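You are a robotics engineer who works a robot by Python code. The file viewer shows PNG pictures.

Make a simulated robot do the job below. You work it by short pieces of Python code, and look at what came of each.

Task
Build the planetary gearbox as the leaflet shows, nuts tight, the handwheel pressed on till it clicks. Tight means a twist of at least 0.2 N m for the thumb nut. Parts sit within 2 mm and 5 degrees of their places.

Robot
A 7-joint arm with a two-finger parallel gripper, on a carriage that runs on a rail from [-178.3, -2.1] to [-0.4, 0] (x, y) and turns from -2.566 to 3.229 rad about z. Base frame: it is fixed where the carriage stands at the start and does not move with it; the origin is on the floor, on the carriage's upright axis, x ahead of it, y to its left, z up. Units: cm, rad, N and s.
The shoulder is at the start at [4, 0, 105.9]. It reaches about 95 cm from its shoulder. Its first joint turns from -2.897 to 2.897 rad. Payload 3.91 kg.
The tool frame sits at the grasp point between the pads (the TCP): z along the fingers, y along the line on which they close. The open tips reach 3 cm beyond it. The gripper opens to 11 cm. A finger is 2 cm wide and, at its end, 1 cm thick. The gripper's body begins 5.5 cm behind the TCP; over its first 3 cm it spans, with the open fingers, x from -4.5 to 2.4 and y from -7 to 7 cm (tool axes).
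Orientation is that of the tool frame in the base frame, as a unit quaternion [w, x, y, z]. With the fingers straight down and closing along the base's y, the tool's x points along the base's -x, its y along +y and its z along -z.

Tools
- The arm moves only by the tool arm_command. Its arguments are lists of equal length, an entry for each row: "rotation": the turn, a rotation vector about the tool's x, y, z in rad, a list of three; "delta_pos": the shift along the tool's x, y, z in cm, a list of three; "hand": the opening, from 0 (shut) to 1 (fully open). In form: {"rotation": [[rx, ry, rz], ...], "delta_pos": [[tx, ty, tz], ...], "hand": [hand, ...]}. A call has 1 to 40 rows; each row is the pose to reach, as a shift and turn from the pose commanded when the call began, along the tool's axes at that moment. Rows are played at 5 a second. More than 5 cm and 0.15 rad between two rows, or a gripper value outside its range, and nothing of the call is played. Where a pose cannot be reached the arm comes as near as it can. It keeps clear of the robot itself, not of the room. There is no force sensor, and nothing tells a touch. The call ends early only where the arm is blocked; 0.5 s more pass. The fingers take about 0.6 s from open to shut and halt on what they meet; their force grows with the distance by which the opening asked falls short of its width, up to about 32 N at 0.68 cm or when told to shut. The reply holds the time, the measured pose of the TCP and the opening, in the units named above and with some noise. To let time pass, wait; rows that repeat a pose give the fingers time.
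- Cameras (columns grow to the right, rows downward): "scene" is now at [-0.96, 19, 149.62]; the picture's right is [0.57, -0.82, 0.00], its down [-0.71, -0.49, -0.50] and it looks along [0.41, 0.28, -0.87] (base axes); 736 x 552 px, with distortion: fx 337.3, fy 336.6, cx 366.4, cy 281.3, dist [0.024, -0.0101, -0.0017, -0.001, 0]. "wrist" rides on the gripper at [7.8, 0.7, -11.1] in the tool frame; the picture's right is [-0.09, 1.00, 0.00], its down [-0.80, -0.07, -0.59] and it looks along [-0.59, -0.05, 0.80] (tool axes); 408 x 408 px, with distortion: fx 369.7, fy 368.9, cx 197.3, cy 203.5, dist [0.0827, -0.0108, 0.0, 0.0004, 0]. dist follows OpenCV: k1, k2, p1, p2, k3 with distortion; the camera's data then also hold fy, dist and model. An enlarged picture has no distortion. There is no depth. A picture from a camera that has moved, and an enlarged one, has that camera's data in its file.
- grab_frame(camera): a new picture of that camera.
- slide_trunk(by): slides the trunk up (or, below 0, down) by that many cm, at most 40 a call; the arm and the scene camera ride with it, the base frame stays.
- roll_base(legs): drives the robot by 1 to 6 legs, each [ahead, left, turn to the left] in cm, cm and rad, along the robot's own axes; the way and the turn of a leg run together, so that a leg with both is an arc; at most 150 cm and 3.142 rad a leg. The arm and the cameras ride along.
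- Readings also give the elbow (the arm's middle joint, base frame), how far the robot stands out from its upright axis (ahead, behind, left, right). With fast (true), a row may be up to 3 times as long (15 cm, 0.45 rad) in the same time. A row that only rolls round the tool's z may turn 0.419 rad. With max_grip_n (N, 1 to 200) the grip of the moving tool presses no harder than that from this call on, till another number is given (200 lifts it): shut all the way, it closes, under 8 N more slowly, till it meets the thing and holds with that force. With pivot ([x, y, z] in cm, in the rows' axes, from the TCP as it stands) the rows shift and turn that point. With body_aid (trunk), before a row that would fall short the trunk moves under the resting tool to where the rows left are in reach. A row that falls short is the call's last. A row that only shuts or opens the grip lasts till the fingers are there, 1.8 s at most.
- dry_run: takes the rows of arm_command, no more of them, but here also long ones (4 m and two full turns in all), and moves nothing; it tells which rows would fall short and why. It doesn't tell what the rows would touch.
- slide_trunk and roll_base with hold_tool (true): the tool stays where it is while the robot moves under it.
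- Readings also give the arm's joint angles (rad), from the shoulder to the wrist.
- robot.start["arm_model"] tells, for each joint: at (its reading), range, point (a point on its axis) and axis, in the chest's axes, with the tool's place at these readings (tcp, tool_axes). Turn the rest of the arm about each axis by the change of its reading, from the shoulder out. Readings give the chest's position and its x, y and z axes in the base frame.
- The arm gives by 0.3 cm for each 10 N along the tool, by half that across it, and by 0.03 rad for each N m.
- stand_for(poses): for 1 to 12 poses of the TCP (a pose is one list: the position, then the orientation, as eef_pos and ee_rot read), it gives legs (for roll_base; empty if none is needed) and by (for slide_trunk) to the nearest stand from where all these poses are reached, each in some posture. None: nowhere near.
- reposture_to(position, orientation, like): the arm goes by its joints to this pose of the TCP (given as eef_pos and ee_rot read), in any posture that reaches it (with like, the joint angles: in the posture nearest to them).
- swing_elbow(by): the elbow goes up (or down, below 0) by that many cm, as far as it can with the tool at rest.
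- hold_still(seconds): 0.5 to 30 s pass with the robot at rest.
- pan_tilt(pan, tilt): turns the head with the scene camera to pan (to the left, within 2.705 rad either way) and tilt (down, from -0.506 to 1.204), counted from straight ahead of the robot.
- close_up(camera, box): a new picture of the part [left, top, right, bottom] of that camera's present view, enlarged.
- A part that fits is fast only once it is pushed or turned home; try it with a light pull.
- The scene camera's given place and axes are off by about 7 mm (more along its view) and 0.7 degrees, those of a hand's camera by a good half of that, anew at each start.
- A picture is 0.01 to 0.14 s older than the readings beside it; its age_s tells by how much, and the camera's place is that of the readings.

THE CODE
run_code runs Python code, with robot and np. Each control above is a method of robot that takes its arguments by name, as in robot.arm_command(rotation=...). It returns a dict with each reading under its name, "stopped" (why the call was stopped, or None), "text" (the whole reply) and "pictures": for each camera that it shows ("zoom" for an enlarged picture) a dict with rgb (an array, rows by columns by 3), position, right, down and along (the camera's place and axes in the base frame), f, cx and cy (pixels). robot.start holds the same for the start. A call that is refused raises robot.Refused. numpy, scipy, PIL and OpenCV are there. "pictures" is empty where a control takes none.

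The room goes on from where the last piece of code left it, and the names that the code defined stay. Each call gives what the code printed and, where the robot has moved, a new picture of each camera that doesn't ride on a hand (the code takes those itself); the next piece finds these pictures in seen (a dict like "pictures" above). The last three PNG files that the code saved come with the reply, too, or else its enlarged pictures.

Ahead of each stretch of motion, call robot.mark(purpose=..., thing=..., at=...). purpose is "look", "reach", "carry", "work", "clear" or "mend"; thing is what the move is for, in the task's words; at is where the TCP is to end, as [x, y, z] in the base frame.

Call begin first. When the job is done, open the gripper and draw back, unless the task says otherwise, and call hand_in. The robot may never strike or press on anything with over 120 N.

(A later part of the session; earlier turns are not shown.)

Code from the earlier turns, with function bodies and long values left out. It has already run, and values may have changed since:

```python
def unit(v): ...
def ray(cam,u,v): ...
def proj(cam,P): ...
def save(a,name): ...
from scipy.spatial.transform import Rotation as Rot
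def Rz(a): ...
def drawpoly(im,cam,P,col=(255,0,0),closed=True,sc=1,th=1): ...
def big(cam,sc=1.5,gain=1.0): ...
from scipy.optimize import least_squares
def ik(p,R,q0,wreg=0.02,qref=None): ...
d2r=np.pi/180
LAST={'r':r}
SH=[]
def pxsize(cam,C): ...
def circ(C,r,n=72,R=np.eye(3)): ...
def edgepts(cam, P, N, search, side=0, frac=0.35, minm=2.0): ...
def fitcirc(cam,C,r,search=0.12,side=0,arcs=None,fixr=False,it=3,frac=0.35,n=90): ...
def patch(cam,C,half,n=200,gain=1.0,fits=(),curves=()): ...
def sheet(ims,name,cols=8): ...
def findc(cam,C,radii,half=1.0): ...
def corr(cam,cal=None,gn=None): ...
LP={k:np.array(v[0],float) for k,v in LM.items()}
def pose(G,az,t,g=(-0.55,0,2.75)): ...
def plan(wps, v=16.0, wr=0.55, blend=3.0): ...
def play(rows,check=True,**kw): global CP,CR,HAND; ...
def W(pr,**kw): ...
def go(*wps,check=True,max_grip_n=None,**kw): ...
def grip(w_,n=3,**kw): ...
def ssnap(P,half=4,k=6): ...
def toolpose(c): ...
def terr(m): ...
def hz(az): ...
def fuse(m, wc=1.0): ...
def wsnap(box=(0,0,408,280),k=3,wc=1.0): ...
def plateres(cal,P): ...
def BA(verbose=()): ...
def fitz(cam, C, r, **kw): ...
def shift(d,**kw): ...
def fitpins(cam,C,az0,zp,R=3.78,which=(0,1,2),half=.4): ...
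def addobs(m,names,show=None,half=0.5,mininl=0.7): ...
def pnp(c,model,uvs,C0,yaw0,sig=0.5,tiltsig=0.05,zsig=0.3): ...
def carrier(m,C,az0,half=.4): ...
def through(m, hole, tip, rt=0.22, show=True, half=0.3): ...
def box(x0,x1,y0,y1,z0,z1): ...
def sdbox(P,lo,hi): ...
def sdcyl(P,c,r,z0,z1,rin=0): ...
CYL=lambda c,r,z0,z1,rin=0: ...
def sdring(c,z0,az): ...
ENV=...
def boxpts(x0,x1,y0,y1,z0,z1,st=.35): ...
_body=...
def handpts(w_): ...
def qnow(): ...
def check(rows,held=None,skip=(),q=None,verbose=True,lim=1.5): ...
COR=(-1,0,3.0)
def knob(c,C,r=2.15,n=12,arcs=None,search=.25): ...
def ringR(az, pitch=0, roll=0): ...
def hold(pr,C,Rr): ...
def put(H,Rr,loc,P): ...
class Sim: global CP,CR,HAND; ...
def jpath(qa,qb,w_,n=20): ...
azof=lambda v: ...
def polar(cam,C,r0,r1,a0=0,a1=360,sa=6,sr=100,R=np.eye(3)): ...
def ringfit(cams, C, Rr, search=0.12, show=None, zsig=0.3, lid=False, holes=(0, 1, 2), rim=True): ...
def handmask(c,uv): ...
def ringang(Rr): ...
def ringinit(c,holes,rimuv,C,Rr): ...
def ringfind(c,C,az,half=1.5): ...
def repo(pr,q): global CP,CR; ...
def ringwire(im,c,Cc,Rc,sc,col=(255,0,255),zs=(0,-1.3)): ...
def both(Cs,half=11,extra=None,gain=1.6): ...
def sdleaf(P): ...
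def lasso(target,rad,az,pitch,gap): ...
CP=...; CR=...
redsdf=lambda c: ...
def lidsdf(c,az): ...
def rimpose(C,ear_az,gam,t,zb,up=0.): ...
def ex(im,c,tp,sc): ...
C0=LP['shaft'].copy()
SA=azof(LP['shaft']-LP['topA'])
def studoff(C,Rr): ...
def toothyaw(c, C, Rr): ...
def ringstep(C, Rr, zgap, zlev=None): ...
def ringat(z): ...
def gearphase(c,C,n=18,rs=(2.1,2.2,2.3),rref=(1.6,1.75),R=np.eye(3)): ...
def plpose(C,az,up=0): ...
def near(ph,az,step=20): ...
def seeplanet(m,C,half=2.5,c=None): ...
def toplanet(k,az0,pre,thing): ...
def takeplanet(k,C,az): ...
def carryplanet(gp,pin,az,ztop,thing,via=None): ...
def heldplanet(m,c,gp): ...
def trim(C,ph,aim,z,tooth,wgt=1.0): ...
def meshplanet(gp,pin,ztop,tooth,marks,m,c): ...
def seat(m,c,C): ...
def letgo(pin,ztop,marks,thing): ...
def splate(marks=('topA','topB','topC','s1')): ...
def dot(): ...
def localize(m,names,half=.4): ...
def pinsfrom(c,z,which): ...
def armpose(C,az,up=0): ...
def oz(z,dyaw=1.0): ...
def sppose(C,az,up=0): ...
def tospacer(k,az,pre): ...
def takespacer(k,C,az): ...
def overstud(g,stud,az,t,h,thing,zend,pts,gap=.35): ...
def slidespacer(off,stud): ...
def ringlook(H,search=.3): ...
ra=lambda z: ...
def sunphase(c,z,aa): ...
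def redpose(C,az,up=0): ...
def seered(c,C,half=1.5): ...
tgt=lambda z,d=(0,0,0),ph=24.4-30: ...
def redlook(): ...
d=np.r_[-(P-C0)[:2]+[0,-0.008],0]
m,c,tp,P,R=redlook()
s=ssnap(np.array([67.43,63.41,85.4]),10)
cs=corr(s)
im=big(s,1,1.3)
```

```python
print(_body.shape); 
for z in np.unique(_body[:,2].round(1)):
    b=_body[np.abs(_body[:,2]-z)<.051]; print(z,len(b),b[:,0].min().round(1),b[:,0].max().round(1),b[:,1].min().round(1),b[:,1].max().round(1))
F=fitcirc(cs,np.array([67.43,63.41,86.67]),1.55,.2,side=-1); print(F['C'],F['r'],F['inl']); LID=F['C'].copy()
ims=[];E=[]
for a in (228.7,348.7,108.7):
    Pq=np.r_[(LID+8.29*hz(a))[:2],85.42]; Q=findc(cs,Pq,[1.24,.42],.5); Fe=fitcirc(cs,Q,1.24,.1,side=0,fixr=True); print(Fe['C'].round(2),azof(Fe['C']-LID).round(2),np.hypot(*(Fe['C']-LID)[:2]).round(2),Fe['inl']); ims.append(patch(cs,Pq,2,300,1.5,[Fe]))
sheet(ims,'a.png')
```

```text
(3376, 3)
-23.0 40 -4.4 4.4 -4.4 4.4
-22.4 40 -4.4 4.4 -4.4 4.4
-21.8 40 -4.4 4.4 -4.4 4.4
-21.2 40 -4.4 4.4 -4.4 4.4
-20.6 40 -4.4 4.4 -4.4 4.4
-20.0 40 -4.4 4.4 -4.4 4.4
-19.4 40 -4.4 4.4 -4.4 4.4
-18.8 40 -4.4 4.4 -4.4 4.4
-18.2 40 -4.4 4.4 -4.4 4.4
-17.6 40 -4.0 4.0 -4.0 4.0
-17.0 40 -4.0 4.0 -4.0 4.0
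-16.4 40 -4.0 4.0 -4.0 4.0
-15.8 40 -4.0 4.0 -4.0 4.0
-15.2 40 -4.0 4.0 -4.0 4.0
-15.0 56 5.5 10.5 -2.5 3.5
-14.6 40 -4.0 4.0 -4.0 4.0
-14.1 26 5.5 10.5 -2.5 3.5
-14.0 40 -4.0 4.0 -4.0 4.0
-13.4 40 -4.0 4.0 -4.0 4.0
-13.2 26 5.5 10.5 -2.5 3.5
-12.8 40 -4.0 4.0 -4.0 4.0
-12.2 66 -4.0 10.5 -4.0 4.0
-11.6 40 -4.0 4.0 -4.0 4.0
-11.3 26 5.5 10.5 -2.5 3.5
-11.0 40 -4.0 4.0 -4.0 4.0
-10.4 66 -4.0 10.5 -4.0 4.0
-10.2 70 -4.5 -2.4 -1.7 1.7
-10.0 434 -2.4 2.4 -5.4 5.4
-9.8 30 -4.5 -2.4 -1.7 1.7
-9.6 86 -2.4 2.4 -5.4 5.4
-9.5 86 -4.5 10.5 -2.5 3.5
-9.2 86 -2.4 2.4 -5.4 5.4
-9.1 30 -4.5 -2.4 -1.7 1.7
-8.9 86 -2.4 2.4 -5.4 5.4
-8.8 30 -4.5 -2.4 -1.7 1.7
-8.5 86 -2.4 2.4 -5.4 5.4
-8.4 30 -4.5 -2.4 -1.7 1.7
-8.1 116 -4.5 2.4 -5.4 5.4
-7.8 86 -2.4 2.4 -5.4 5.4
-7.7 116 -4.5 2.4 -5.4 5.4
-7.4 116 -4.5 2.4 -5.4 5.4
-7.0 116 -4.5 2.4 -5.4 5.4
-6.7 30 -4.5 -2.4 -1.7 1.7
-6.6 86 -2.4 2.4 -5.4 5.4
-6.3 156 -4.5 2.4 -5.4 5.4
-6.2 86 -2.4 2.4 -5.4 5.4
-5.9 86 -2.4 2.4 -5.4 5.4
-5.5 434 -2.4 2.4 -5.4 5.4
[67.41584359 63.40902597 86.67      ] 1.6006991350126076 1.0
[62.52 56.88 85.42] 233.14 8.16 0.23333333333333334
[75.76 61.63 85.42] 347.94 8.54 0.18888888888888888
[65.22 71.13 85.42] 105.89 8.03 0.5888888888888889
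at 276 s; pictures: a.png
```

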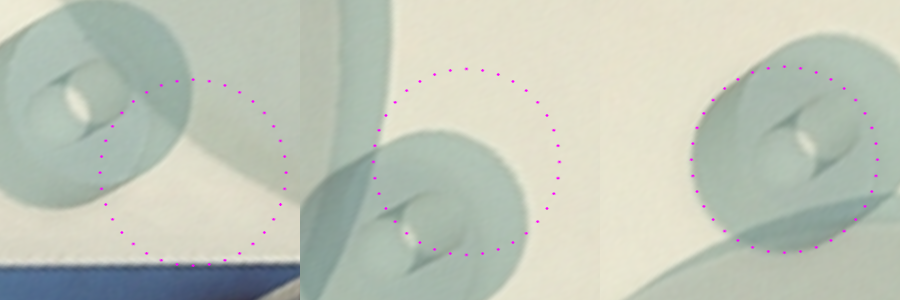

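```python
ims=[]
for a in (221,341,101):
    Pq=np.r_[(LID+8.29*hz(a))[:2],85.42]; Fe=fitcirc(cs,Pq,1.24,.2,side=1,fixr=True,arcs=[(-30,120)] if a!=221 else [(90,150),(290,390)]); print(Fe['C'].round(2),azof(Fe['C']-LID).round(2),np.hypot(*(Fe['C']-LID)[:2]).round(2),Fe['inl']); ims.append(patch(cs,Pq,2,300,1.5,[Fe]))
ws=[x for x in SH if x['name']=='wrist'][-6:]
for x in ws: print(x['id'],x['cp'].round(1),x['grip'])
cw=corr([x for x in ws if x['cp'][1]>60][-1])
Fh=fitcirc(cw,LID,.73,.25,side=1); print('hub hole',Fh['C'],Fh['r']); Fo=fitcirc(cw,Fh['C'],1.57,.15,side=-1); print(Fo['C'],Fo['r'])
Pq=np.r_[(LID+8.29*hz(221))[:2],85.42]; Fe=fitcirc(cw,findc(cw,Pq,[1.24,.42],.5),.42,.08,side=1); print(Fe['C'].round(2),Fe['r'],azof(Fe['C']-Fh['C']).round(2),np.hypot(*(Fe['C']-Fh['C'])[:2]).round(2),Fe['inl'])
ims+=[patch(cw,Pq,2,300,1.1,[Fe]),patch(cw,LID,2,300,1.1,[Fh,Fo])]
sheet(ims,'a.png',3)
```

```text
[61.27 57.96 85.42] 221.55 8.22 0.925
[75.35 60.81 85.42] 341.84 8.35 1.0
[65.82 71.57 85.42] 101.06 8.32 1.0
115 [58.1 64.  93.6] 2.99
116 [58.2 64.  90.4] 1.26
117 [61.3 44.6 97.2] 1.26
118 [61.3 44.6 97. ] 1.26
119 [61.3 44.5 96.2] 1.26
120 [61.3 44.5 95.6] 1.26
hub hole [67.44644752 63.42405914 86.67      ] 0.7503269587480613
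[67.44626489 63.42408165 86.67      ] 1.5902118257700026
[61.25 57.92 85.42] 0.4381660997533293 221.59 8.29 0.9555555555555556
at 276 s; pictures: a.png
```

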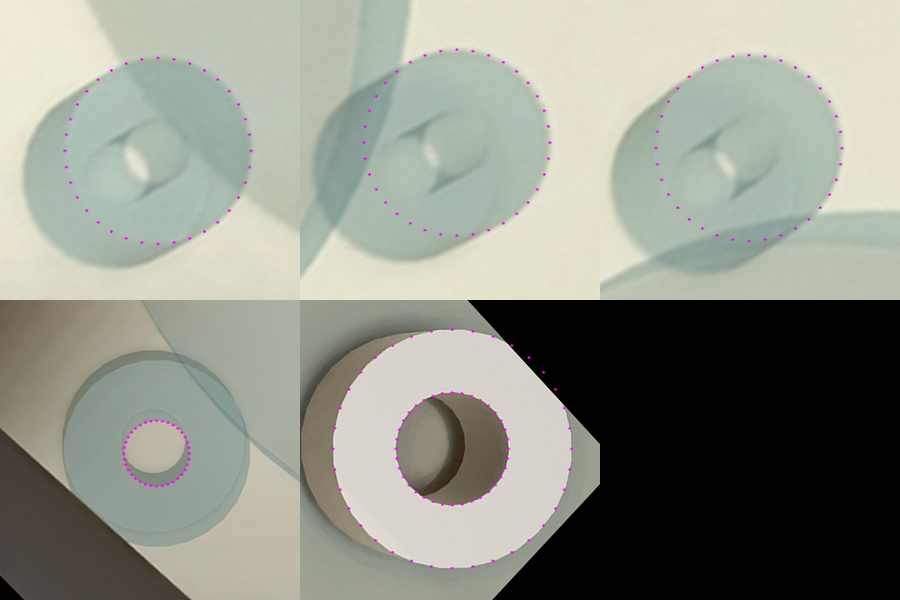

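```python
dot()
LID=np.array([67.44,63.42,86.67]); LA=221.55; ENV['lid']=lidsdf(LID.copy(),LA)
ENV['red']=lambda P:np.minimum(np.minimum(sdcyl(P,C0,1.7,90.2,91.46),sdcyl(P,C0,.7,90.2,93.8)),sdcyl(P,C0,.4,90.2,94.7))
def lidpose(C,az,t,up=0,back=.45,zc=85.62): return pose(np.r_[(C-back*hz(az))[:2],zc+up],az,t,COR)
for az in (25,30,35,40,44):
  for t in (41,43,45,48):
    pr=lidpose(LID,az,t); print(az,t,end=' '); 
    q=ik(*pr,np.array([-0.1,1.28,.9,.64,2.12,-.94,.325]))[0]; check([(*pr,4.6)],q=q,lim=2.5)
```

```text
25 41 1 rows; stretch 74.59 ikerr 0.16 q6 -0.89 -0.89 q5 2.01 2.01 | fingers-lid 0.20@0, fingers-table 0.62@0, body-ring2 0.81@0, body-studC 1.04@0, body-spC 1.77@0, body-ring1 2.25@0
25 43 1 rows; stretch 74.00 ikerr 0.00 q6 -0.82 -0.82 q5 1.95 1.95 | fingers-lid 0.20@0, body-ring2 0.55@0, fingers-table 0.62@0, body-studC 1.00@0, body-spC 1.51@0, body-ring1 1.97@0
25 45 1 rows; stretch 73.42 ikerr 0.00 q6 -0.76 -0.76 q5 1.91 1.91 | fingers-lid 0.20@0, body-ring2 0.35@0, fingers-table 0.62@0, body-studC 1.00@0, body-spC 1.24@0, body-ring1 1.69@0
25 48 1 rows; stretch 72.60 ikerr 0.00 q6 -0.69 -0.69 q5 1.83 1.83 | body-ring2 0.15@0, fingers-lid 0.20@0, fingers-table 0.62@0, body-spC 0.89@0, body-studC 1.00@0, body-ring1 1.27@0, fingers-ring2 2.47@0
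30 41 1 rows; stretch 74.15 ikerr 0.00 q6 -0.83 -0.83 q5 2.01 2.01 | fingers-lid 0.20@0, body-studC 0.61@0, fingers-table 0.62@0, body-ring2 0.84@0, body-spC 1.90@0, body-ring1 2.36@0
30 43 1 rows; stretch 73.53 ikerr 0.00 q6 -0.76 -0.76 q5 1.97 1.97 | fingers-lid 0.20@0, body-studC 0.30@0, body-ring2 0.53@0, fingers-table 0.62@0, body-spC 1.60@0, body-ring1 2.06@0
30 45 1 rows; stretch 72.93 ikerr 0.00 q6 -0.7 -0.7 q5 1.92 1.92 | body-studC 0.19@0, fingers-lid 0.20@0, body-ring2 0.23@0, fingers-table 0.62@0, body-spC 1.29@0, body-ring1 1.76@0
30 48 1 rows; stretch 72.08 ikerr 0.00 q6 -0.62 -0.62 q5 1.84 1.84 | body-ring2 -0.21@0, body-studC 0.18@0, fingers-lid 0.20@0, fingers-table 0.62@0, body-spC 0.81@0, body-ring1 1.32@0, fingers-ring2 2.32@0
35 41 1 rows; stretch 73.84 ikerr 0.00 q6 -0.78 -0.78 q5 2.03 2.03 | fingers-lid 0.20@0, fingers-table 0.62@0, body-studC 0.82@0, body-ring2 1.14@0, body-spC 2.21@0
35 43 1 rows; stretch 73.20 ikerr 0.00 q6 -0.71 -0.71 q5 1.99 1.99 | fingers-lid 0.20@0, body-studC 0.42@0, fingers-table 0.62@0, body-ring2 0.79@0, body-spC 1.89@0, body-ring1 2.33@0
35 45 1 rows; stretch 72.59 ikerr 0.00 q6 -0.65 -0.65 q5 1.95 1.95 | body-studC 0.06@0, fingers-lid 0.20@0, body-ring2 0.45@0, fingers-table 0.62@0, body-spC 1.57@0, body-ring1 2.04@0
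35 48 1 rows; stretch 71.71 ikerr 0.00 q6 -0.56 -0.56 q5 1.87 1.87 | body-studC -0.30@0, body-ring2 0.04@0, fingers-lid 0.20@0, fingers-table 0.62@0, body-spC 1.07@0, body-ring1 1.59@0, body-qC 2.13@0, fingers-ring2 2.34@0
40 41 1 rows; stretch 73.66 ikerr 0.00 q6 -0.75 -0.75 q5 2.06 2.06 | fingers-lid 0.20@0, fingers-table 0.62@0, body-studC 1.11@0, body-ring2 1.28@0, body-spC 1.83@0, body-ring1 1.95@0
40 43 1 rows; stretch 73.02 ikerr 0.00 q6 -0.68 -0.68 q5 2.02 2.02 | fingers-lid 0.20@0, fingers-table 0.62@0, body-studC 0.71@0, body-ring2 1.09@0, body-spC 1.68@0, body-ring1 1.72@0
40 45 1 rows; stretch 72.40 ikerr 0.00 q6 -0.61 -0.61 q5 1.98 1.98 | fingers-lid 0.20@0, body-studC 0.33@0, fingers-table 0.62@0, body-ring2 0.73@0, body-ring1 1.54@0, body-spC 1.58@0, body-qC 2.46@0
40 48 1 rows; stretch 71.51 ikerr 0.00 q6 -0.52 -0.52 q5 1.92 1.92 | body-studC -0.19@0, fingers-lid 0.20@0, body-ring2 0.22@0, fingers-table 0.62@0, body-ring1 1.34@0, body-spC 1.35@0, body-qC 1.89@0
44 41 1 rows; stretch 73.62 ikerr 0.00 q6 -0.74 -0.74 q5 2.08 2.08 | fingers-lid 0.20@0, body-ring2 0.60@0, fingers-table 0.62@0, body-studC 1.33@0, body-spC 1.34@0, body-ring1 1.60@0
44 43 1 rows; stretch 72.97 ikerr 0.00 q6 -0.67 -0.67 q5 2.05 2.05 | fingers-lid 0.20@0, body-ring2 0.52@0, fingers-table 0.62@0, body-studC 0.90@0, body-spC 1.11@0, body-ring1 1.32@0
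44 45 1 rows; stretch 72.35 ikerr 0.00 q6 -0.6 -0.6 q5 2.01 2.01 | fingers-lid 0.20@0, body-studC 0.47@0, body-ring2 0.51@0, fingers-table 0.62@0, body-spC 0.93@0, body-ring1 1.07@0
44 48 1 rows; stretch 71.46 ikerr 0.00 q6 -0.5 -0.5 q5 1.96 1.96 | body-studC -0.03@0, fingers-lid 0.20@0, body-ring2 0.36@0, fingers-table 0.62@0, body-ring1 0.74@0, body-spC 0.79@0, body-qC 1.88@0
at 276 s; pictures: a.png
```

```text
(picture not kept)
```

```python
dot()
LAZ,LT=41,42
def lidpose(C,up=0,az=LAZ,t=LT,back=.2,zc=85.64): return pose(np.r_[(C-back*hz(az))[:2],zc+up],az,t,COR)
robot.mark(purpose='clear',thing='red sun gear',at=(CP+[0,0,3]).tolist())
grip(2.6,2)
m=wsnap(); c=localize(m,['topB','topC']); 
Ft=fitz(c,np.r_[C0[:2],93.78],.632,search=.1); print('shoulder',Ft['C'].round(3),Ft['r'].round(4),Ft['C3'].round(3))
Fp=fitcirc(c,np.r_[C0[:2],94.7],.22,.08,side=-1); print('tip',Fp['C'].round(3),Fp['r'].round(3))
save(big(m,.67,1.4),'a.png')
P0=CP+CR@COR; a0=azof(CR[:,0])
rows=plan([shift((0,0,3.2),v=10,w=4.8,b=2),W(pose([64.6,55,96.3],37,37,COR),b=4),W(lidpose(LID,6.5),b=2.5),W(lidpose(LID,2.2),v=8)]); Q=check(rows); check([(*lidpose(LID),4.8)],q=Q[-1],lim=2)
```

```text
t 277.2 cmd [61.28 44.53 95.64] err [0.01 0.1  0.15] [-0.    -0.004  0.007] w 2.66 q [0.335, 0.89, 0.841, 1.349, 2.094, -0.768, 0.742] chest z 101.82  joints allow a turn about the tool's z of: [2.618, -3.84]
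localized on ['topB', 'topC'] [-0.02   0.015  0.003  0.     0.    -0.001] res 0.2
shoulder [62.109 45.144 93.78 ] 0.6345 [62.11  45.141 93.839]
tip [62.111 45.14  94.7  ] 0.223
12 rows; stretch 73.84 ikerr 0.00 q6 -0.83 -0.76 q5 2.05 2.13 | fingers-lid 1.42@11
1 rows; stretch 73.57 ikerr 0.00 q6 -0.73 -0.73 q5 2.03 2.03 | fingers-lid 0.22@0, fingers-table 0.64@0, body-ring2 1.11@0, body-studC 1.16@0, body-spC 1.71@0, body-ring1 1.85@0
at 277 s; pictures: scene, a.png
```

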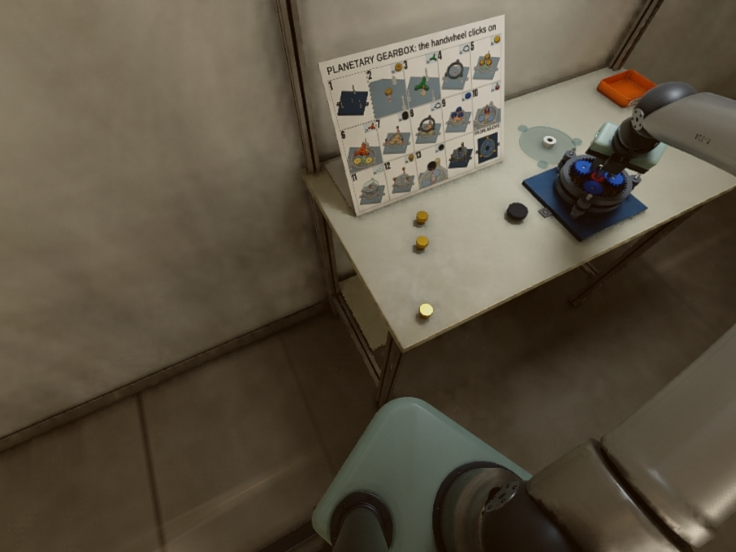

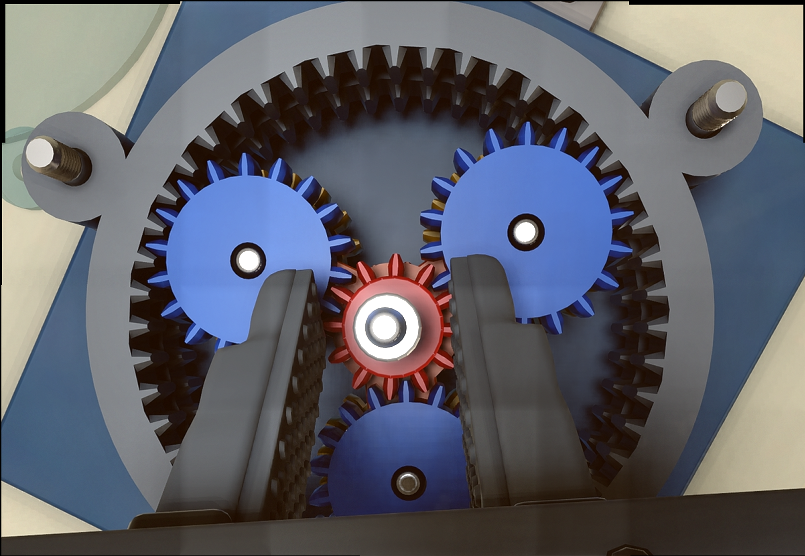

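```python
dot()
robot.mark(purpose='reach',thing='lid',at=lidpose(LID)[0].tolist())
rows=plan([shift((0,0,3.2),v=10,w=4.8,b=2),W(pose([64.6,55,96.3],37,37,COR),b=4),W(lidpose(LID,6.5,back=.9),b=2.5),W(lidpose(LID,2.2,back=.25),v=8)]); Q=check(rows); play(rows)
m=wsnap((0,0,408,330)); c=corr(m); terr(m)
Fh=fitcirc(c,findc(c,LID,[.75,1.59],.6),.75,.1,side=1); Fo=fitcirc(c,Fh['C'],1.59,.1,side=-1); print(Fh['C'],Fh['r'],Fo['C'],Fo['r'])
save(big(m,.8,1.2),'a.png')
```

```text
12 rows; stretch 73.61 ikerr 0.00 q6 -0.83 -0.76 q5 2.04 2.13 | fingers-lid 1.42@11
t 280.0 cmd [66.3  62.43 90.74] err [0.11 0.   0.06] [-0.002  0.001  0.001] w 4.75 q [-0.086, 1.363, 0.89, 0.483, 2.033, -0.766, 0.36] chest z 101.82  joints allow a turn about the tool's z of: [2.793, -3.316]
track err at tips [0.048 0.084 0.076] [0.0003 0.001  0.0009]
[67.43566414 63.4390176  86.67      ] 0.7532633312180068 [67.4355685  63.43892343 86.67      ] 1.5962515764601521
at 280 s; pictures: scene, a.png
```

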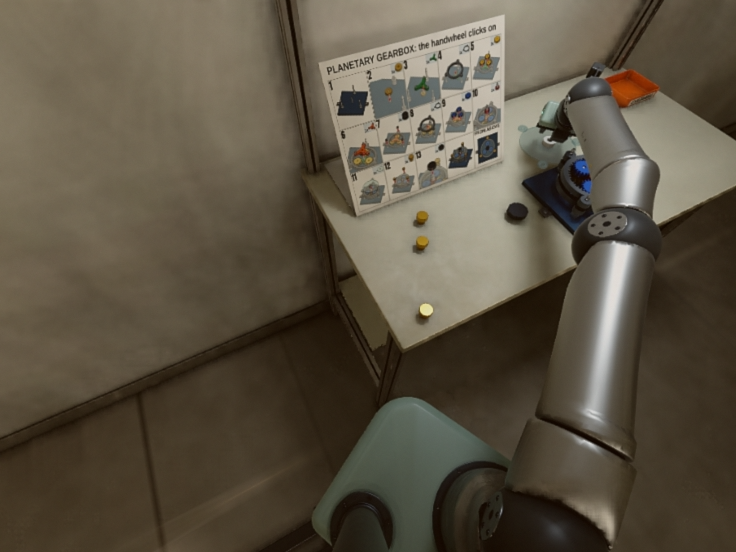

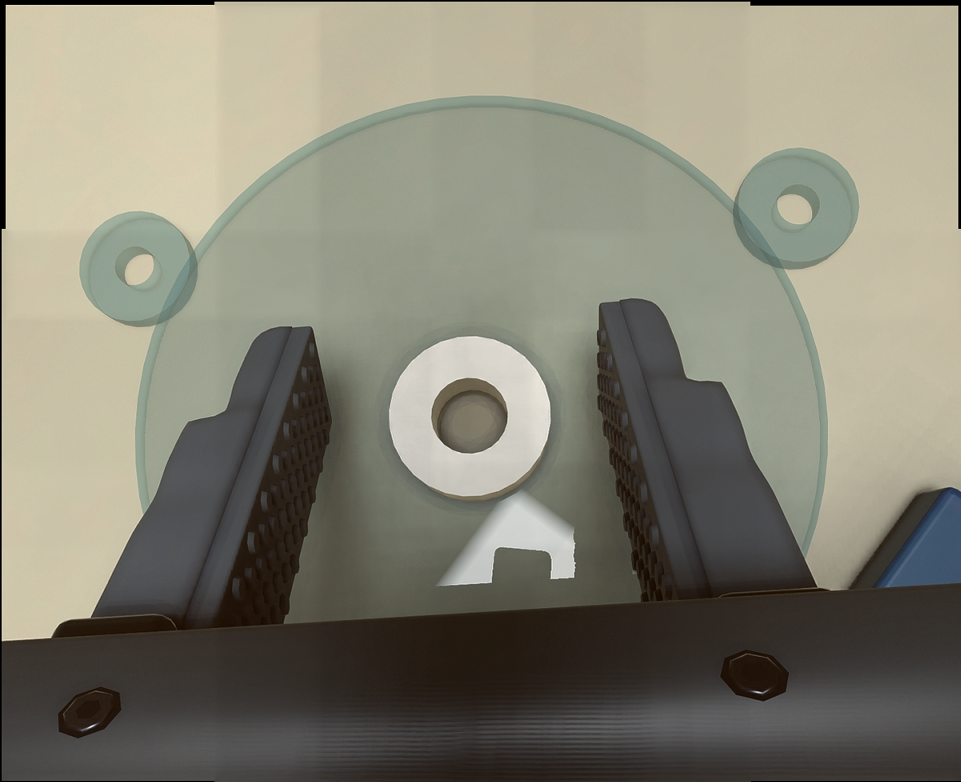

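```python
dot()
def lidfit(c,C,Rr,search=.12,show=None):
    # lid pose from hub top (hole and rim), and the far ears' holes and rims; C: hub top centre
    C=np.array(C,float)
    for it in range(3):
        data=[]
        a=np.linspace(0,2*np.pi,60,endpoint=False); N=np.c_[np.cos(a),np.sin(a),0*a]
        feats=[(.753*N,N,1,0.),(1.596*N,N,-1,0.)]
        for i in (1,2):
            e=8.29*hz(120*i)+[0,0,-1.25]; vd=Rr.T@(C+Rr@e-c['position']); s_=N@unit(vd*[1,1,0])
            # hole: the top edge is clean on the side whose wall is seen; rim: on the side whose wall is hidden
            k=s_>0.1; feats.append((e+.435*N[k],N[k],1,-1.25))
            k=(s_>0.1)&(N@hz(120*i)>-.3); feats.append((e+1.245*N[k],N[k],1,-1.25))
        for L_,N_,sd,z_ in feats:
            P=C+L_@Rr.T; d=edgepts(c,P,N_@Rr.T,max(search/(1+it*it),3*pxsize(c,C)),sd,frac=.3,minm=1.2); k=np.isfinite(d)&~handmask(c,proj(c,P))
            if k.sum()>3: data.append((L_[k],N_[k],z_,np.array([ray(c,*u) for u in proj(c,C+(L_[k]+d[k,None]*N_[k])@Rr.T)])))
        def f(x):
            R=Rot.from_rotvec(x[3:]).as_matrix()@Rr; Cc=C+x[:3]; out=[]
            for L_,N_,z_,D in data:
                o=R.T@(c['position']-Cc); Dl=D@R; E=o+Dl*((z_-o[2])/Dl[:,2:]); out.append(((E-L_)*N_).sum(1)/(pxsize(c,C)*.5))
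            return np.r_[np.concatenate(out),x[:3]/.3,x[3:]/.03]
        s=least_squares(f,np.zeros(6),loss='cauchy',f_scale=1.5); C=C+s.x[:3]; Rr=Rot.from_rotvec(s.x[3:]).as_matrix()@Rr
    print('lid',C.round(3),'yaw',round(azof(Rr[:,0]),2),'normal',Rr[:,2].round(4),'inl',(np.abs(s.fun[:-6])<2).mean().round(2),len(s.fun))
    if show is not None:
        for i in (1,2):
            e=C+Rr@(8.29*hz(120*i)+[0,0,-1.25]); show.append(patch(c,e,1.5,400,1.1,curves=[circ(e,.435,24,Rr),circ(e,1.245,36,Rr)]))
        show.append(patch(c,C,2,400,1.,curves=[circ(C,.753,24,Rr),circ(C,1.596,36,Rr)]))
    return C,Rr
sh=[]; Cl,Rl=lidfit(c,Fh['C'],Rz(LA*d2r),show=sh)
pr=lidpose(np.r_[Fh['C'][:2]-[.02,.04],0]); rows=plan([W(pr,v=5)]); play(rows); grip(0,4)
m=wsnap((0,0,408,280)); c=corr(m); terr(m); Cl2,Rl2=lidfit(c,Cl,Rl,.2,show=sh); sheet(sh,'b.png',3); save(big(m,.67,1.2),'a.png')
```

```text
lid [67.43  63.431 86.715] yaw 221.47 normal [-0.004  -0.0052  1.    ] inl 1.0 240
t 280.9 cmd [66.31 62.44 88.54] err [0.06 0.08 0.06] [-0.002  0.001  0.001] w 4.75 q [-0.08, 1.386, 0.878, 0.501, 2.018, -0.733, 0.384] chest z 101.82  joints allow a turn about the tool's z of: [2.618, -3.316]
t 282.1 cmd [66.31 62.44 88.54] err [0.07 0.06 0.08] [-0.002  0.001  0.001] w 3.06 q [-0.08, 1.384, 0.878, 0.501, 2.018, -0.733, 0.384] chest z 101.82  joints allow a turn about the tool's z of: [2.618, -3.316]
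track err at tips [0.013 0.087 0.035] [-0.0014  0.0022  0.0017]
lid [67.413 63.47  86.65 ] yaw 221.6 normal [-0.0028 -0.0031  1.    ] inl 1.0 223
at 282 s; pictures: scene, b.png, a.png
```

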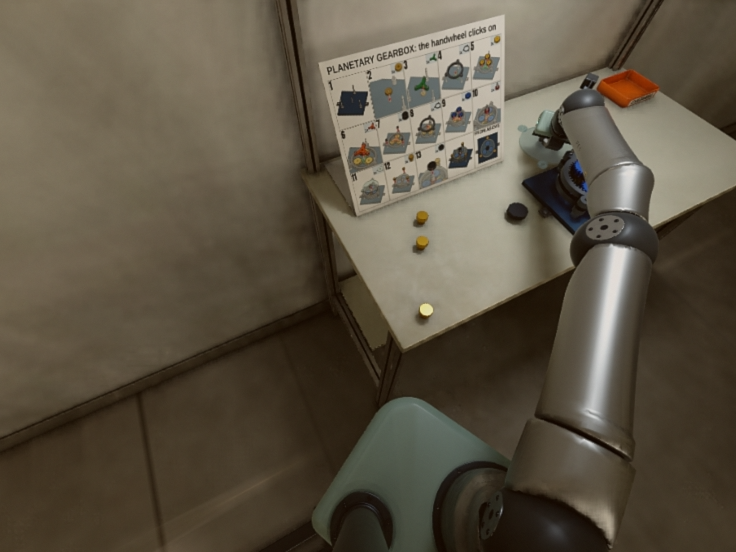

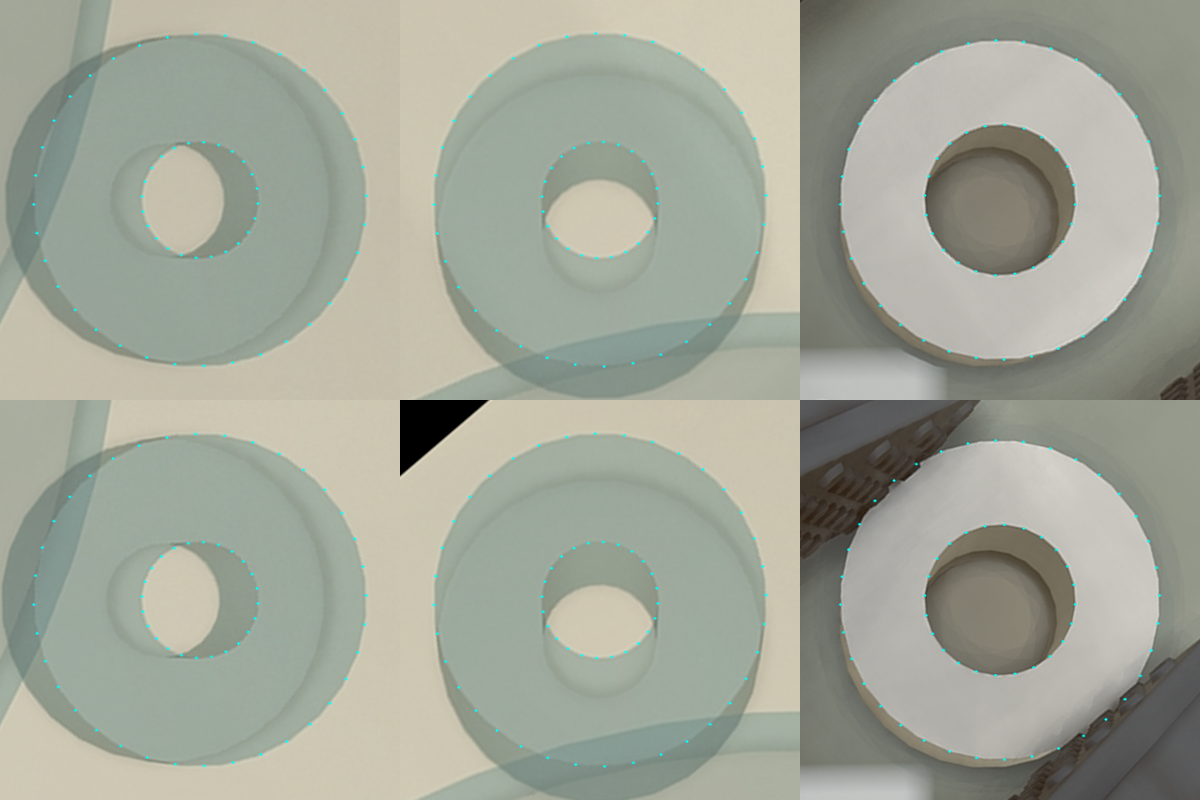

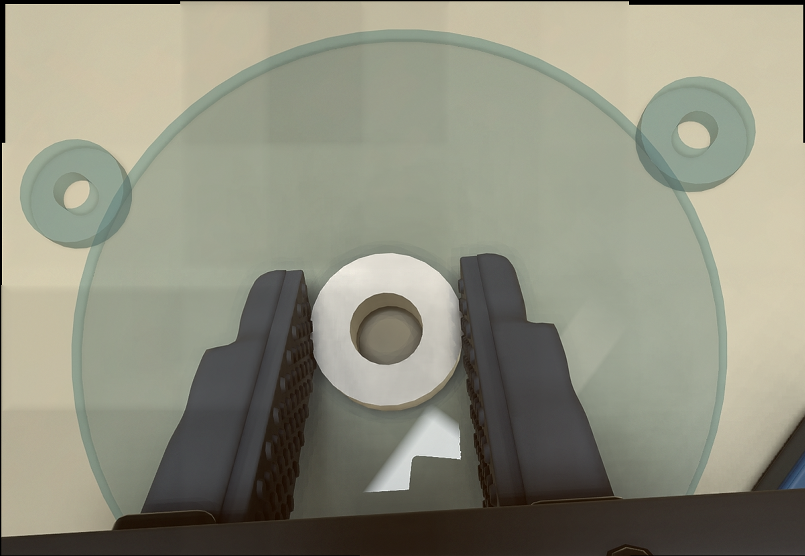

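```python
dot()
tp=toolpose(c); CL0=np.r_[Cl2[:2],86.67]; RL0=Rz(221.6*d2r)
# hub centre from the ray onto the known height
o=c['position']; CL0=o+(Cl2-o)*(86.67-o[2])/(Cl2[2]-o[2]); print(CL0)
HL=hold(tp,CL0,RL0); HLfit=hold(tp,Cl2,Rl2)
LY=SA+180; print(LY)
def lidat(xy,zb,yaw=LY): return put(HL,Rz(yaw*d2r),(0,0,-1.67),np.r_[xy[0],xy[1],zb])
loc=np.vstack([circ([0,0,z],7.3,90) for z in(-1.67,-1.25)]+[circ(8.29*hz(120*i)+[0,0,z],1.24,24) for i in range(3) for z in(-1.67,-1.25)]+[circ([0,0,-1.67],r_,60) for r_ in np.arange(.75,7,.5)])
LHELD=HL[0]+loc@HL[1].T
e=tp[0]-CP
rows=plan([shift((0,0,3),v=10,b=2),W(lidat((66.5,62.3),95.2,219.5),b=2),W(lidat((64,53),96.0,214),b=4),W(lidat(C0,95.7),b=.7),W(lidat(C0,94.15),v=3)]); Q=check(rows[1:],LHELD,skip=('lid',),lim=2)
print(lidat(C0,94.15)[0],azof(lidat(C0,94.15)[1][:,0]))
check([(*lidat(C0,91.5),3.06)],q=Q[-1],skip=('lid',),lim=2.5)
```

```text
[67.41029544 63.46627441 86.67      ]
210.6042171756207
13 rows; stretch 73.60 ikerr 0.00 q6 -0.83 -0.52 q5 1.88 2.04 | fingers-red 0.13@12, held-red 0.35@11, held-studC 1.32@12, held-studA 1.32@12, held-studB 1.33@12, held-plate 1.78@0, held-ring2 1.89@1
[60.8889475  44.42778764 97.72796545] 30.08254239014692
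1 rows; stretch 58.46 ikerr 0.00 q6 -0.48 -0.48 q5 1.81 1.81 | fingers-red 0.72@0, fingers-qB 0.73@0, fingers-qC 0.73@0, fingers-shaft 1.49@0, fingers-qA 1.51@0, fingers-oC 1.72@0, fingers-oB 1.87@0, fingers-orange 1.98@0
at 282 s; pictures: a.png
```

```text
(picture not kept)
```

```python
dot()
robot.mark(purpose='carry',thing='lid',at=lidat(C0,91.5)[0].tolist())
rows=plan([shift((0,0,3),v=10,b=2),W(lidat((66.5,62.3),95.2,219.5),b=2),W(lidat((64,53),96.0,214),b=4),W(lidat(C0,95.8),b=.5),W(lidat(C0,95.05),v=3)]); play(rows)
def lidlook(names=('topB','topC')):
    m=wsnap(); c=localize(m,list(names)); tp=toolpose(c); terr(m); sh=[]
    Cf,Rf=lidfit(c,tp[0]+tp[1]@HLfit[0],tp[1]@HLfit[1],.15,show=sh)
    Hn=hold(tp,Cf,Rf); dR=Hn[1]@HLfit[1].T; print('slip in grip',(Hn[0]-HLfit[0]).round(3),Rot.from_matrix(dR).as_rotvec().round(4))
    Cc=tp[0]+tp[1]@(HL[0]+Hn[0]-HLfit[0]); Rc=tp[1]@dR@HL[1]
    off=[Cc+Rc@(8.29*hz(120*i)-[0,0,1.67])-LP['top'+k] for i,k in enumerate('ABC')]
    print('bottom centre',(Cc+Rc@[0,0,-1.67]).round(3),'yaw',round(azof(Rc[:,0]),2),'normal',Rc[:,2].round(4),'holes-tips',np.round(off,3).tolist())
    return m,c,tp,Cc,Rc,np.array(off),sh
m,c,tp,Cc,Rc,off,sh=lidlook(); sheet(sh,'b.png',3); save(big(m,.8,1.2),'a.png')
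```

```text
t 284.8 cmd [60.89 44.43 98.63] err [0.   0.05 0.1 ] [0.002 0.    0.002] w 3.06 q [0.307, 0.74, 0.709, 1.513, 1.929, -0.522, 1.014] chest z 101.83  joints allow a turn about the tool's z of: [2.618, -4.014]
localized on ['topC'] [-0.008 -0.032 -0.019 -0.001  0.     0.   ] res 0.1
track err at tips [-0.024  0.03   0.065] [0.0027 0.001  0.0004]
lid [62.114 45.181 96.764] yaw 210.65 normal [-0.0029 -0.0053  1.    ] inl 1.0 223
slip in grip [0.004 0.    0.005] [ 0.0001  0.0005 -0.0004]
bottom centre [62.11  45.183 95.114] yaw 210.65 normal [ 0.0005 -0.0028  1.    ] holes-tips [[-0.015, 0.032, 2.14], [-0.012, 0.044, 2.139], [-0.026, 0.038, 2.173]]
at 285 s; pictures: scene, b.png, a.png
```

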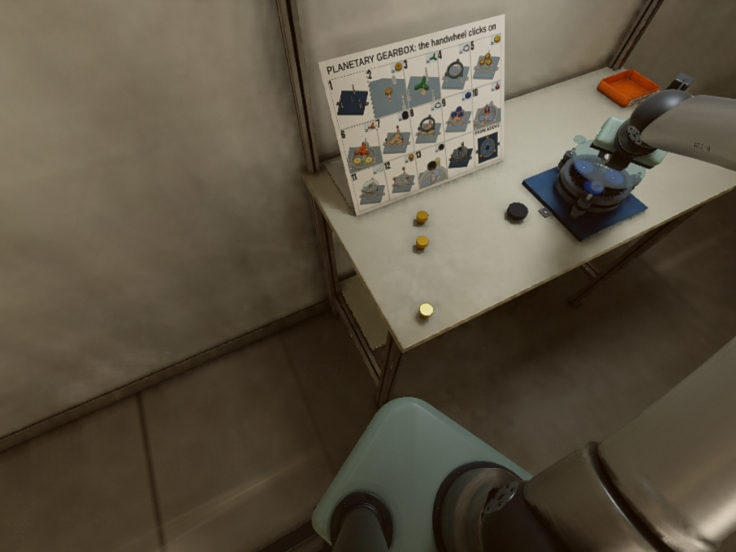

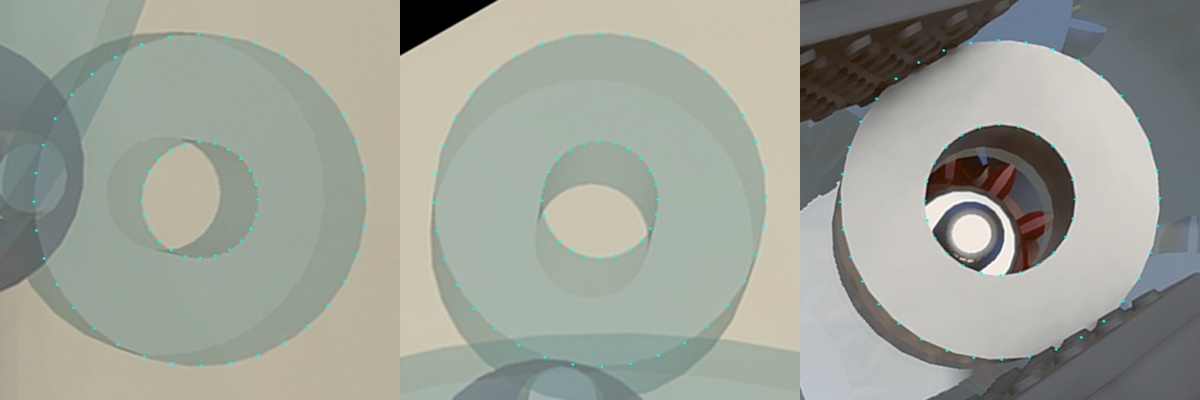

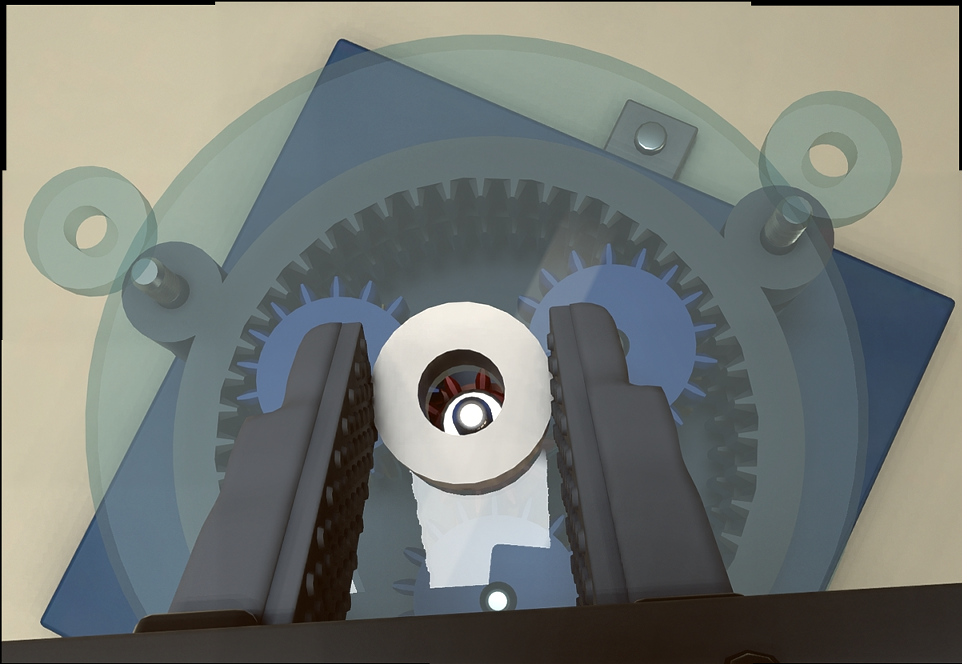

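```python
dot()
def tips(c):
    out={}; ims=[]
    for k,P_,r_ in (('B',LP['topB'],.3),('C',LP['topC'],.3),('pin',np.array([62.111,45.14,94.72]),.223)):
        F=fitcirc(c,P_,r_,.06,side=0,fixr=True)
        if F is None: continue
        print(k,(F['C']-P_).round(3),round(F['inl'],2)); out[k]=F['C']-P_; ims.append(patch(c,P_,.8,300,1.3,[F]))
    return out,ims
o_,ims=tips(c)
d=-off.mean(0)*[1,1,0]+np.mean(list(o_.values()),0)*[1,1,0]; print(d)
assert np.abs(d).max()<.12
go(shift(d+[0,0,-.6],v=3,b=.2),shift(d+[0,0,-1.85],v=2))
m,c,tp,Cc,Rc,off,sh=lidlook(); o_,ims2=tips(c); sheet(ims+ims2,'b.png',3); save(big(m,.8,1.2),'a.png')
```

```text
B [ 0.021 -0.028  0.   ] 0.82
C [0.001 0.002 0.   ] 0.89
pin [-0.017 -0.02   0.   ] 0.98
[ 0.01908513 -0.05291835  0.        ]
t 286.3 cmd [60.91 44.37 96.78] err [0.07 0.11 0.03] [-0.001  0.001  0.003] w 3.02 q [0.288, 0.757, 0.674, 1.525, 1.885, -0.492, 1.065] chest z 101.83  joints allow a turn about the tool's z of: [2.618, -4.014]
localized on ['topB', 'topC'] [-0.002  0.015 -0.035  0.     0.    -0.001] res 0.2
track err at tips [ 0.042  0.085 -0.01 ] [ 0.0016 -0.0011  0.0008]
lid [62.216 45.202 94.698] yaw 210.77 normal [-0.0182 -0.0306  0.9994] inl 0.89 135
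slip in grip [-0.071 -0.007  0.126] [0.0135 0.0252 0.0089]
bottom centre [62.238 45.245 93.048] yaw 210.77 normal [-0.0148 -0.028   0.9995] holes-tips [[0.124, 0.08, -0.141], [0.125, 0.124, 0.082], [0.08, 0.097, 0.316]]
B [ 0.002 -0.     0.   ] 0.84
C [-0.002  0.003  0.   ] 0.83
pin [0.026 0.003 0.   ] 1.0
at 286 s; pictures: scene, b.png, a.png
```

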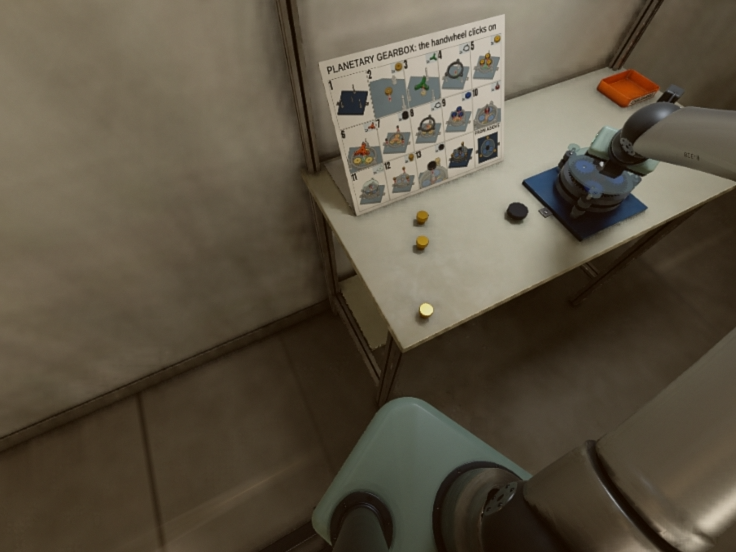

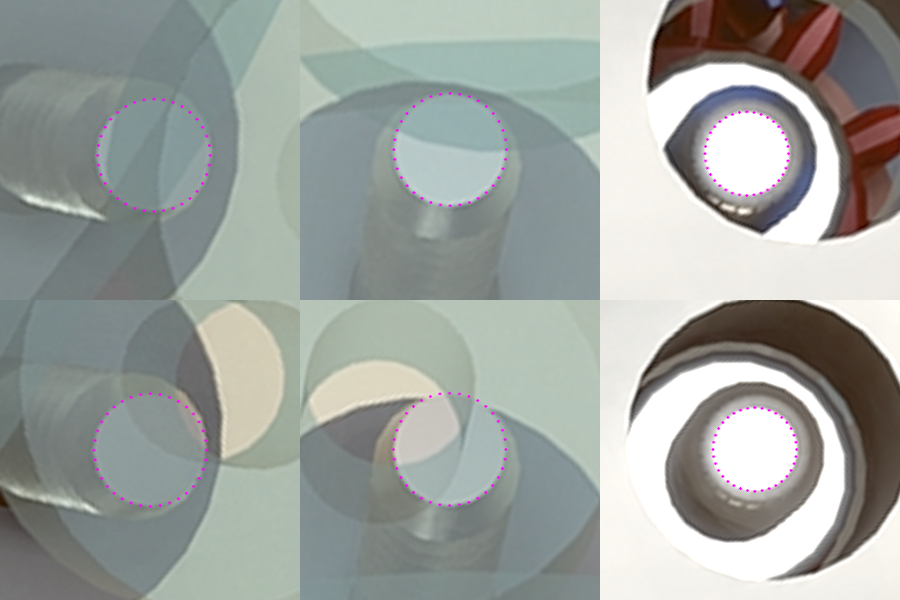

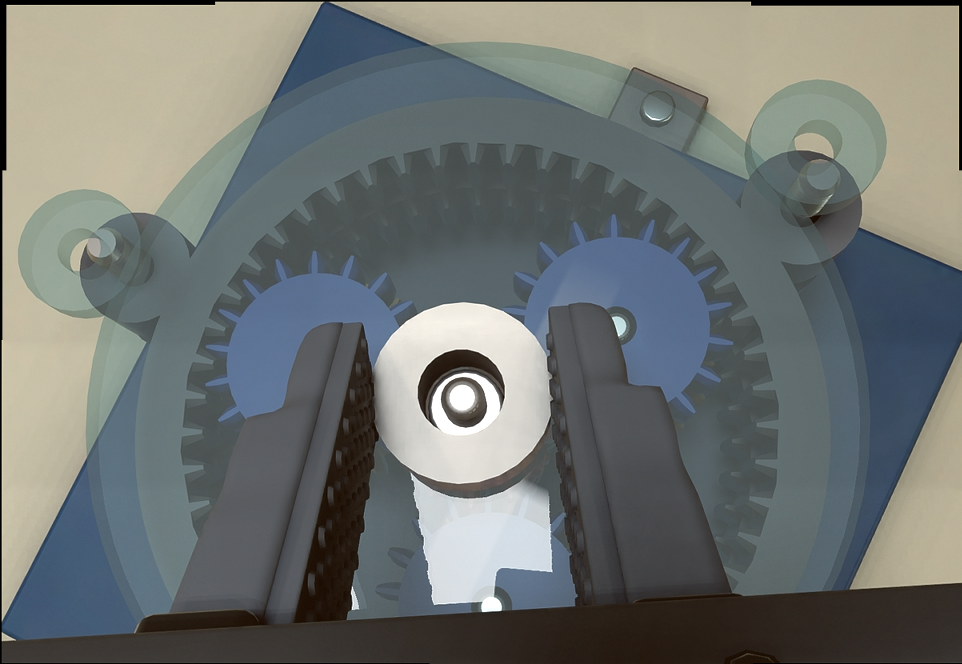

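```python
def lidlook2(m=None,dy=0):
    global HL,HLfit
    if m is None: m=wsnap()
    c=localize(m,['topB','topC']); tp=toolpose(c); terr(m); sh=[]
    Cf,Rf=lidfit(c,tp[0]+tp[1]@HLfit[0],Rz(dy*d2r)@tp[1]@HLfit[1],.15,show=sh)
    Hn=hold(tp,Cf,Rf); dR=Hn[1]@HLfit[1].T; print('slip in grip',(Hn[0]-HLfit[0]).round(3),(tp[1]@Rot.from_matrix(dR).as_rotvec()).round(4))
    Cc=tp[0]+tp[1]@(HL[0]+Hn[0]-HLfit[0]); Rc=tp[1]@dR@HL[1]
    off=[Cc+Rc@(8.29*hz(120*i)-[0,0,1.67])-LP['top'+k] for i,k in enumerate('ABC')]
    print('bottom centre',(Cc+Rc@[0,0,-1.67]).round(3),'yaw',round(azof(Rc[:,0]),2),'normal',Rc[:,2].round(4),'holes-tips',np.round(off,3).tolist())
    return m,c,tp,Cc,Rc,np.array(off),sh,Hn
m,c,tp,Cc,Rc,off,sh,Hn=lidlook2(m,3.0); sheet(sh,'b.png',3)
m2,c2,tp2,Cc2,Rc2,off2,sh2,Hn2=lidlook2(None,3.0)
```

```text
localized on ['topB', 'topC'] [-0.002  0.015 -0.035  0.     0.    -0.001] res 0.2
track err at tips [ 0.042  0.085 -0.01 ] [ 0.0016 -0.0011  0.0008]
lid [62.196 45.183 94.843] yaw 213.52 normal [0.0155 0.011  0.9998] inl 1.0 220
slip in grip [0.006 0.    0.   ] [-0.0149  0.0202  0.0499]
bottom centre [62.162 45.157 93.193] yaw 213.51 normal [0.0188 0.0137 0.9997] holes-tips [[0.258, -0.344, 0.421], [0.233, 0.383, 0.145], [-0.389, -0.004, 0.126]]
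localized on ['topB', 'topC'] [-0.002  0.015 -0.035  0.     0.    -0.001] res 0.2
track err at tips [ 0.042  0.085 -0.011] [ 0.0016 -0.0011  0.0008]
lid [62.196 45.182 94.844] yaw 213.52 normal [0.0155 0.011  0.9998] inl 1.0 220
slip in grip [ 0.006  0.    -0.   ] [-0.0149  0.0202  0.0499]
bottom centre [62.162 45.156 93.194] yaw 213.51 normal [0.0188 0.0138 0.9997] holes-tips [[0.258, -0.344, 0.421], [0.233, 0.383, 0.145], [-0.389, -0.004, 0.126]]
at 286 s; pictures: b.png
```

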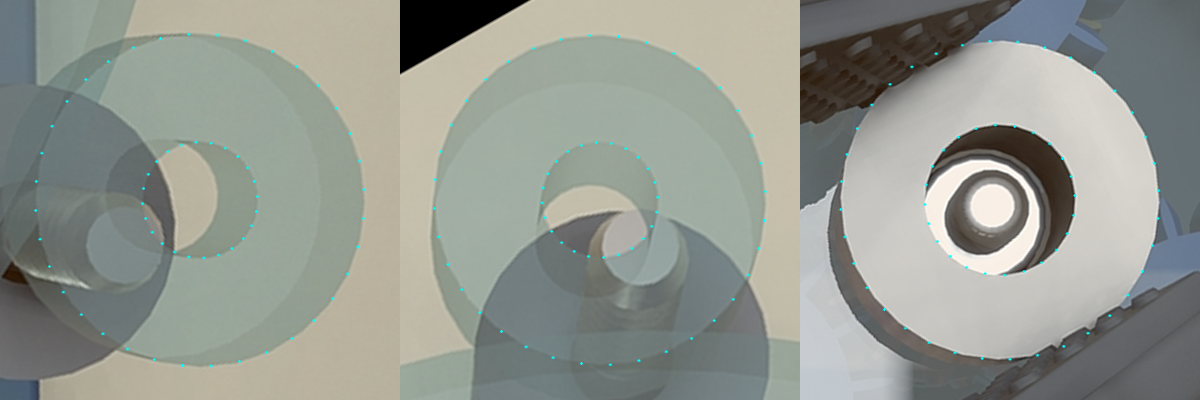

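```python
dot()
def adopt(tp,Cc,Rc,Hn):
    global HL,HLfit
    HL=hold(tp,Cc,Rc); HLfit=Hn
def lidcorr(Cc,Rc,zb,xy=None):
    # commanded pose that takes the lid from its measured pose to level, lined up, bottom at zb
    xy=np.mean([LP['top'+k] for k in 'ABC'],0)[:2] if xy is None else xy
    dR=Rz(LY*d2r)@Rc.T; B=Cc+Rc@[0,0,-1.67]; return np.r_[xy,zb]+dR@(CP-B),dR@CR
adopt(tp,Cc,Rc,Hn)
print(np.mean([LP['top'+k] for k in 'ABC'],0))
pr=lidcorr(Cc,Rc,93.17); robot.mark(purpose='carry',thing='lid',at=(pr[0]-[0,0,1.67]).tolist())
go(W(pr,v=2,wr=.12))
m,c,tp,Cc,Rc,off,sh,Hn=lidlook2(); sheet(sh,'b.png',3); print(LAST['r']['grip_width'])
```

```text
[62.12793721 45.14484911 92.96273215]
t 287.4 cmd [60.77 44.38 96.72] err [0.11 0.16 0.12] [0.003 0.001 0.005] w 3.02 q [0.244, 0.737, 0.616, 1.545, 1.822, -0.48, 1.196] chest z 101.84  joints allow a turn about the tool's z of: [2.443, -4.189]
localized on ['topB', 'topC'] [-0.012 -0.016  0.004 -0.     0.    -0.   ] res 0.1
track err at tips [0.028 0.091 0.037] [0.001  0.0006 0.0023]
lid [62.114 45.155 94.867] yaw 210.71 normal [-0.0017 -0.0023  1.    ] inl 1.0 220
slip in grip [ 0.     0.    -0.001] [ 0.0002 -0.0001  0.0003]
bottom centre [62.108 45.151 93.217] yaw 210.7 normal [0.0017 0.0002 1.    ] holes-tips [[-0.014, -0.006, 0.265], [-0.01, 0.019, 0.246], [-0.036, 0.006, 0.252]]
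3.02
at 287 s; pictures: scene, a.png, b.png
```

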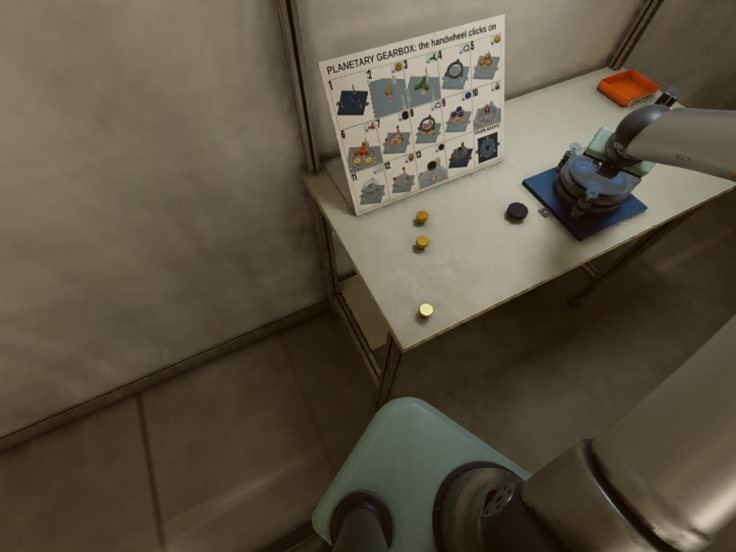

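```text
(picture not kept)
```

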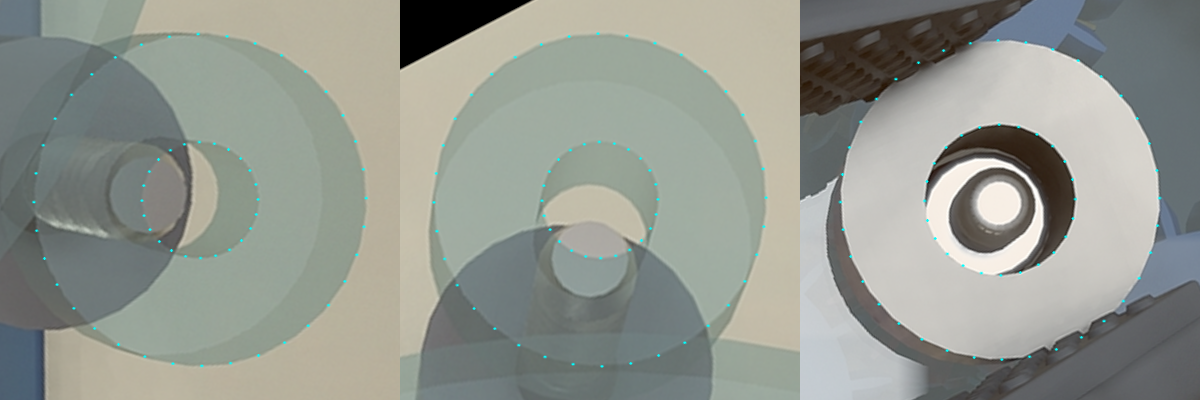

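```python
dot()
go(shift([.02,-.006,-.8],v=1.5))
m,c,tp,Cc,Rc,off,sh,Hn=lidlook2(); sheet(sh,'b.png',3); print(LAST['r']['grip_width'])
```

```text
t 288.4 cmd [60.79 44.38 95.92] err [ 0.08  0.13 -0.1 ] [0.003 0.001 0.005] w 3.02 q [0.234, 0.745, 0.599, 1.55, 1.798, -0.466, 1.225] chest z 101.84  joints allow a turn about the tool's z of: [2.443, -4.189]
localized on ['topB', 'topC'] [-0.008 -0.018 -0.022 -0.     0.     0.   ] res 0.1
track err at tips [ 0.051  0.103 -0.122] [0.0028 0.0001 0.0026]
lid [62.158 45.161 93.909] yaw 210.73 normal [-0.002  -0.0039  1.    ] inl 0.86 220
slip in grip [ 0.002  0.    -0.001] [0.0001 0.0001 0.0004]
bottom centre [62.152 45.16  92.258] yaw 210.73 normal [ 0.0014 -0.0013  1.    ] holes-tips [[0.032, -0.001, -0.702], [0.035, 0.031, -0.717], [0.004, 0.015, -0.694]]
3.02
at 288 s; pictures: scene, a.png, b.png
```

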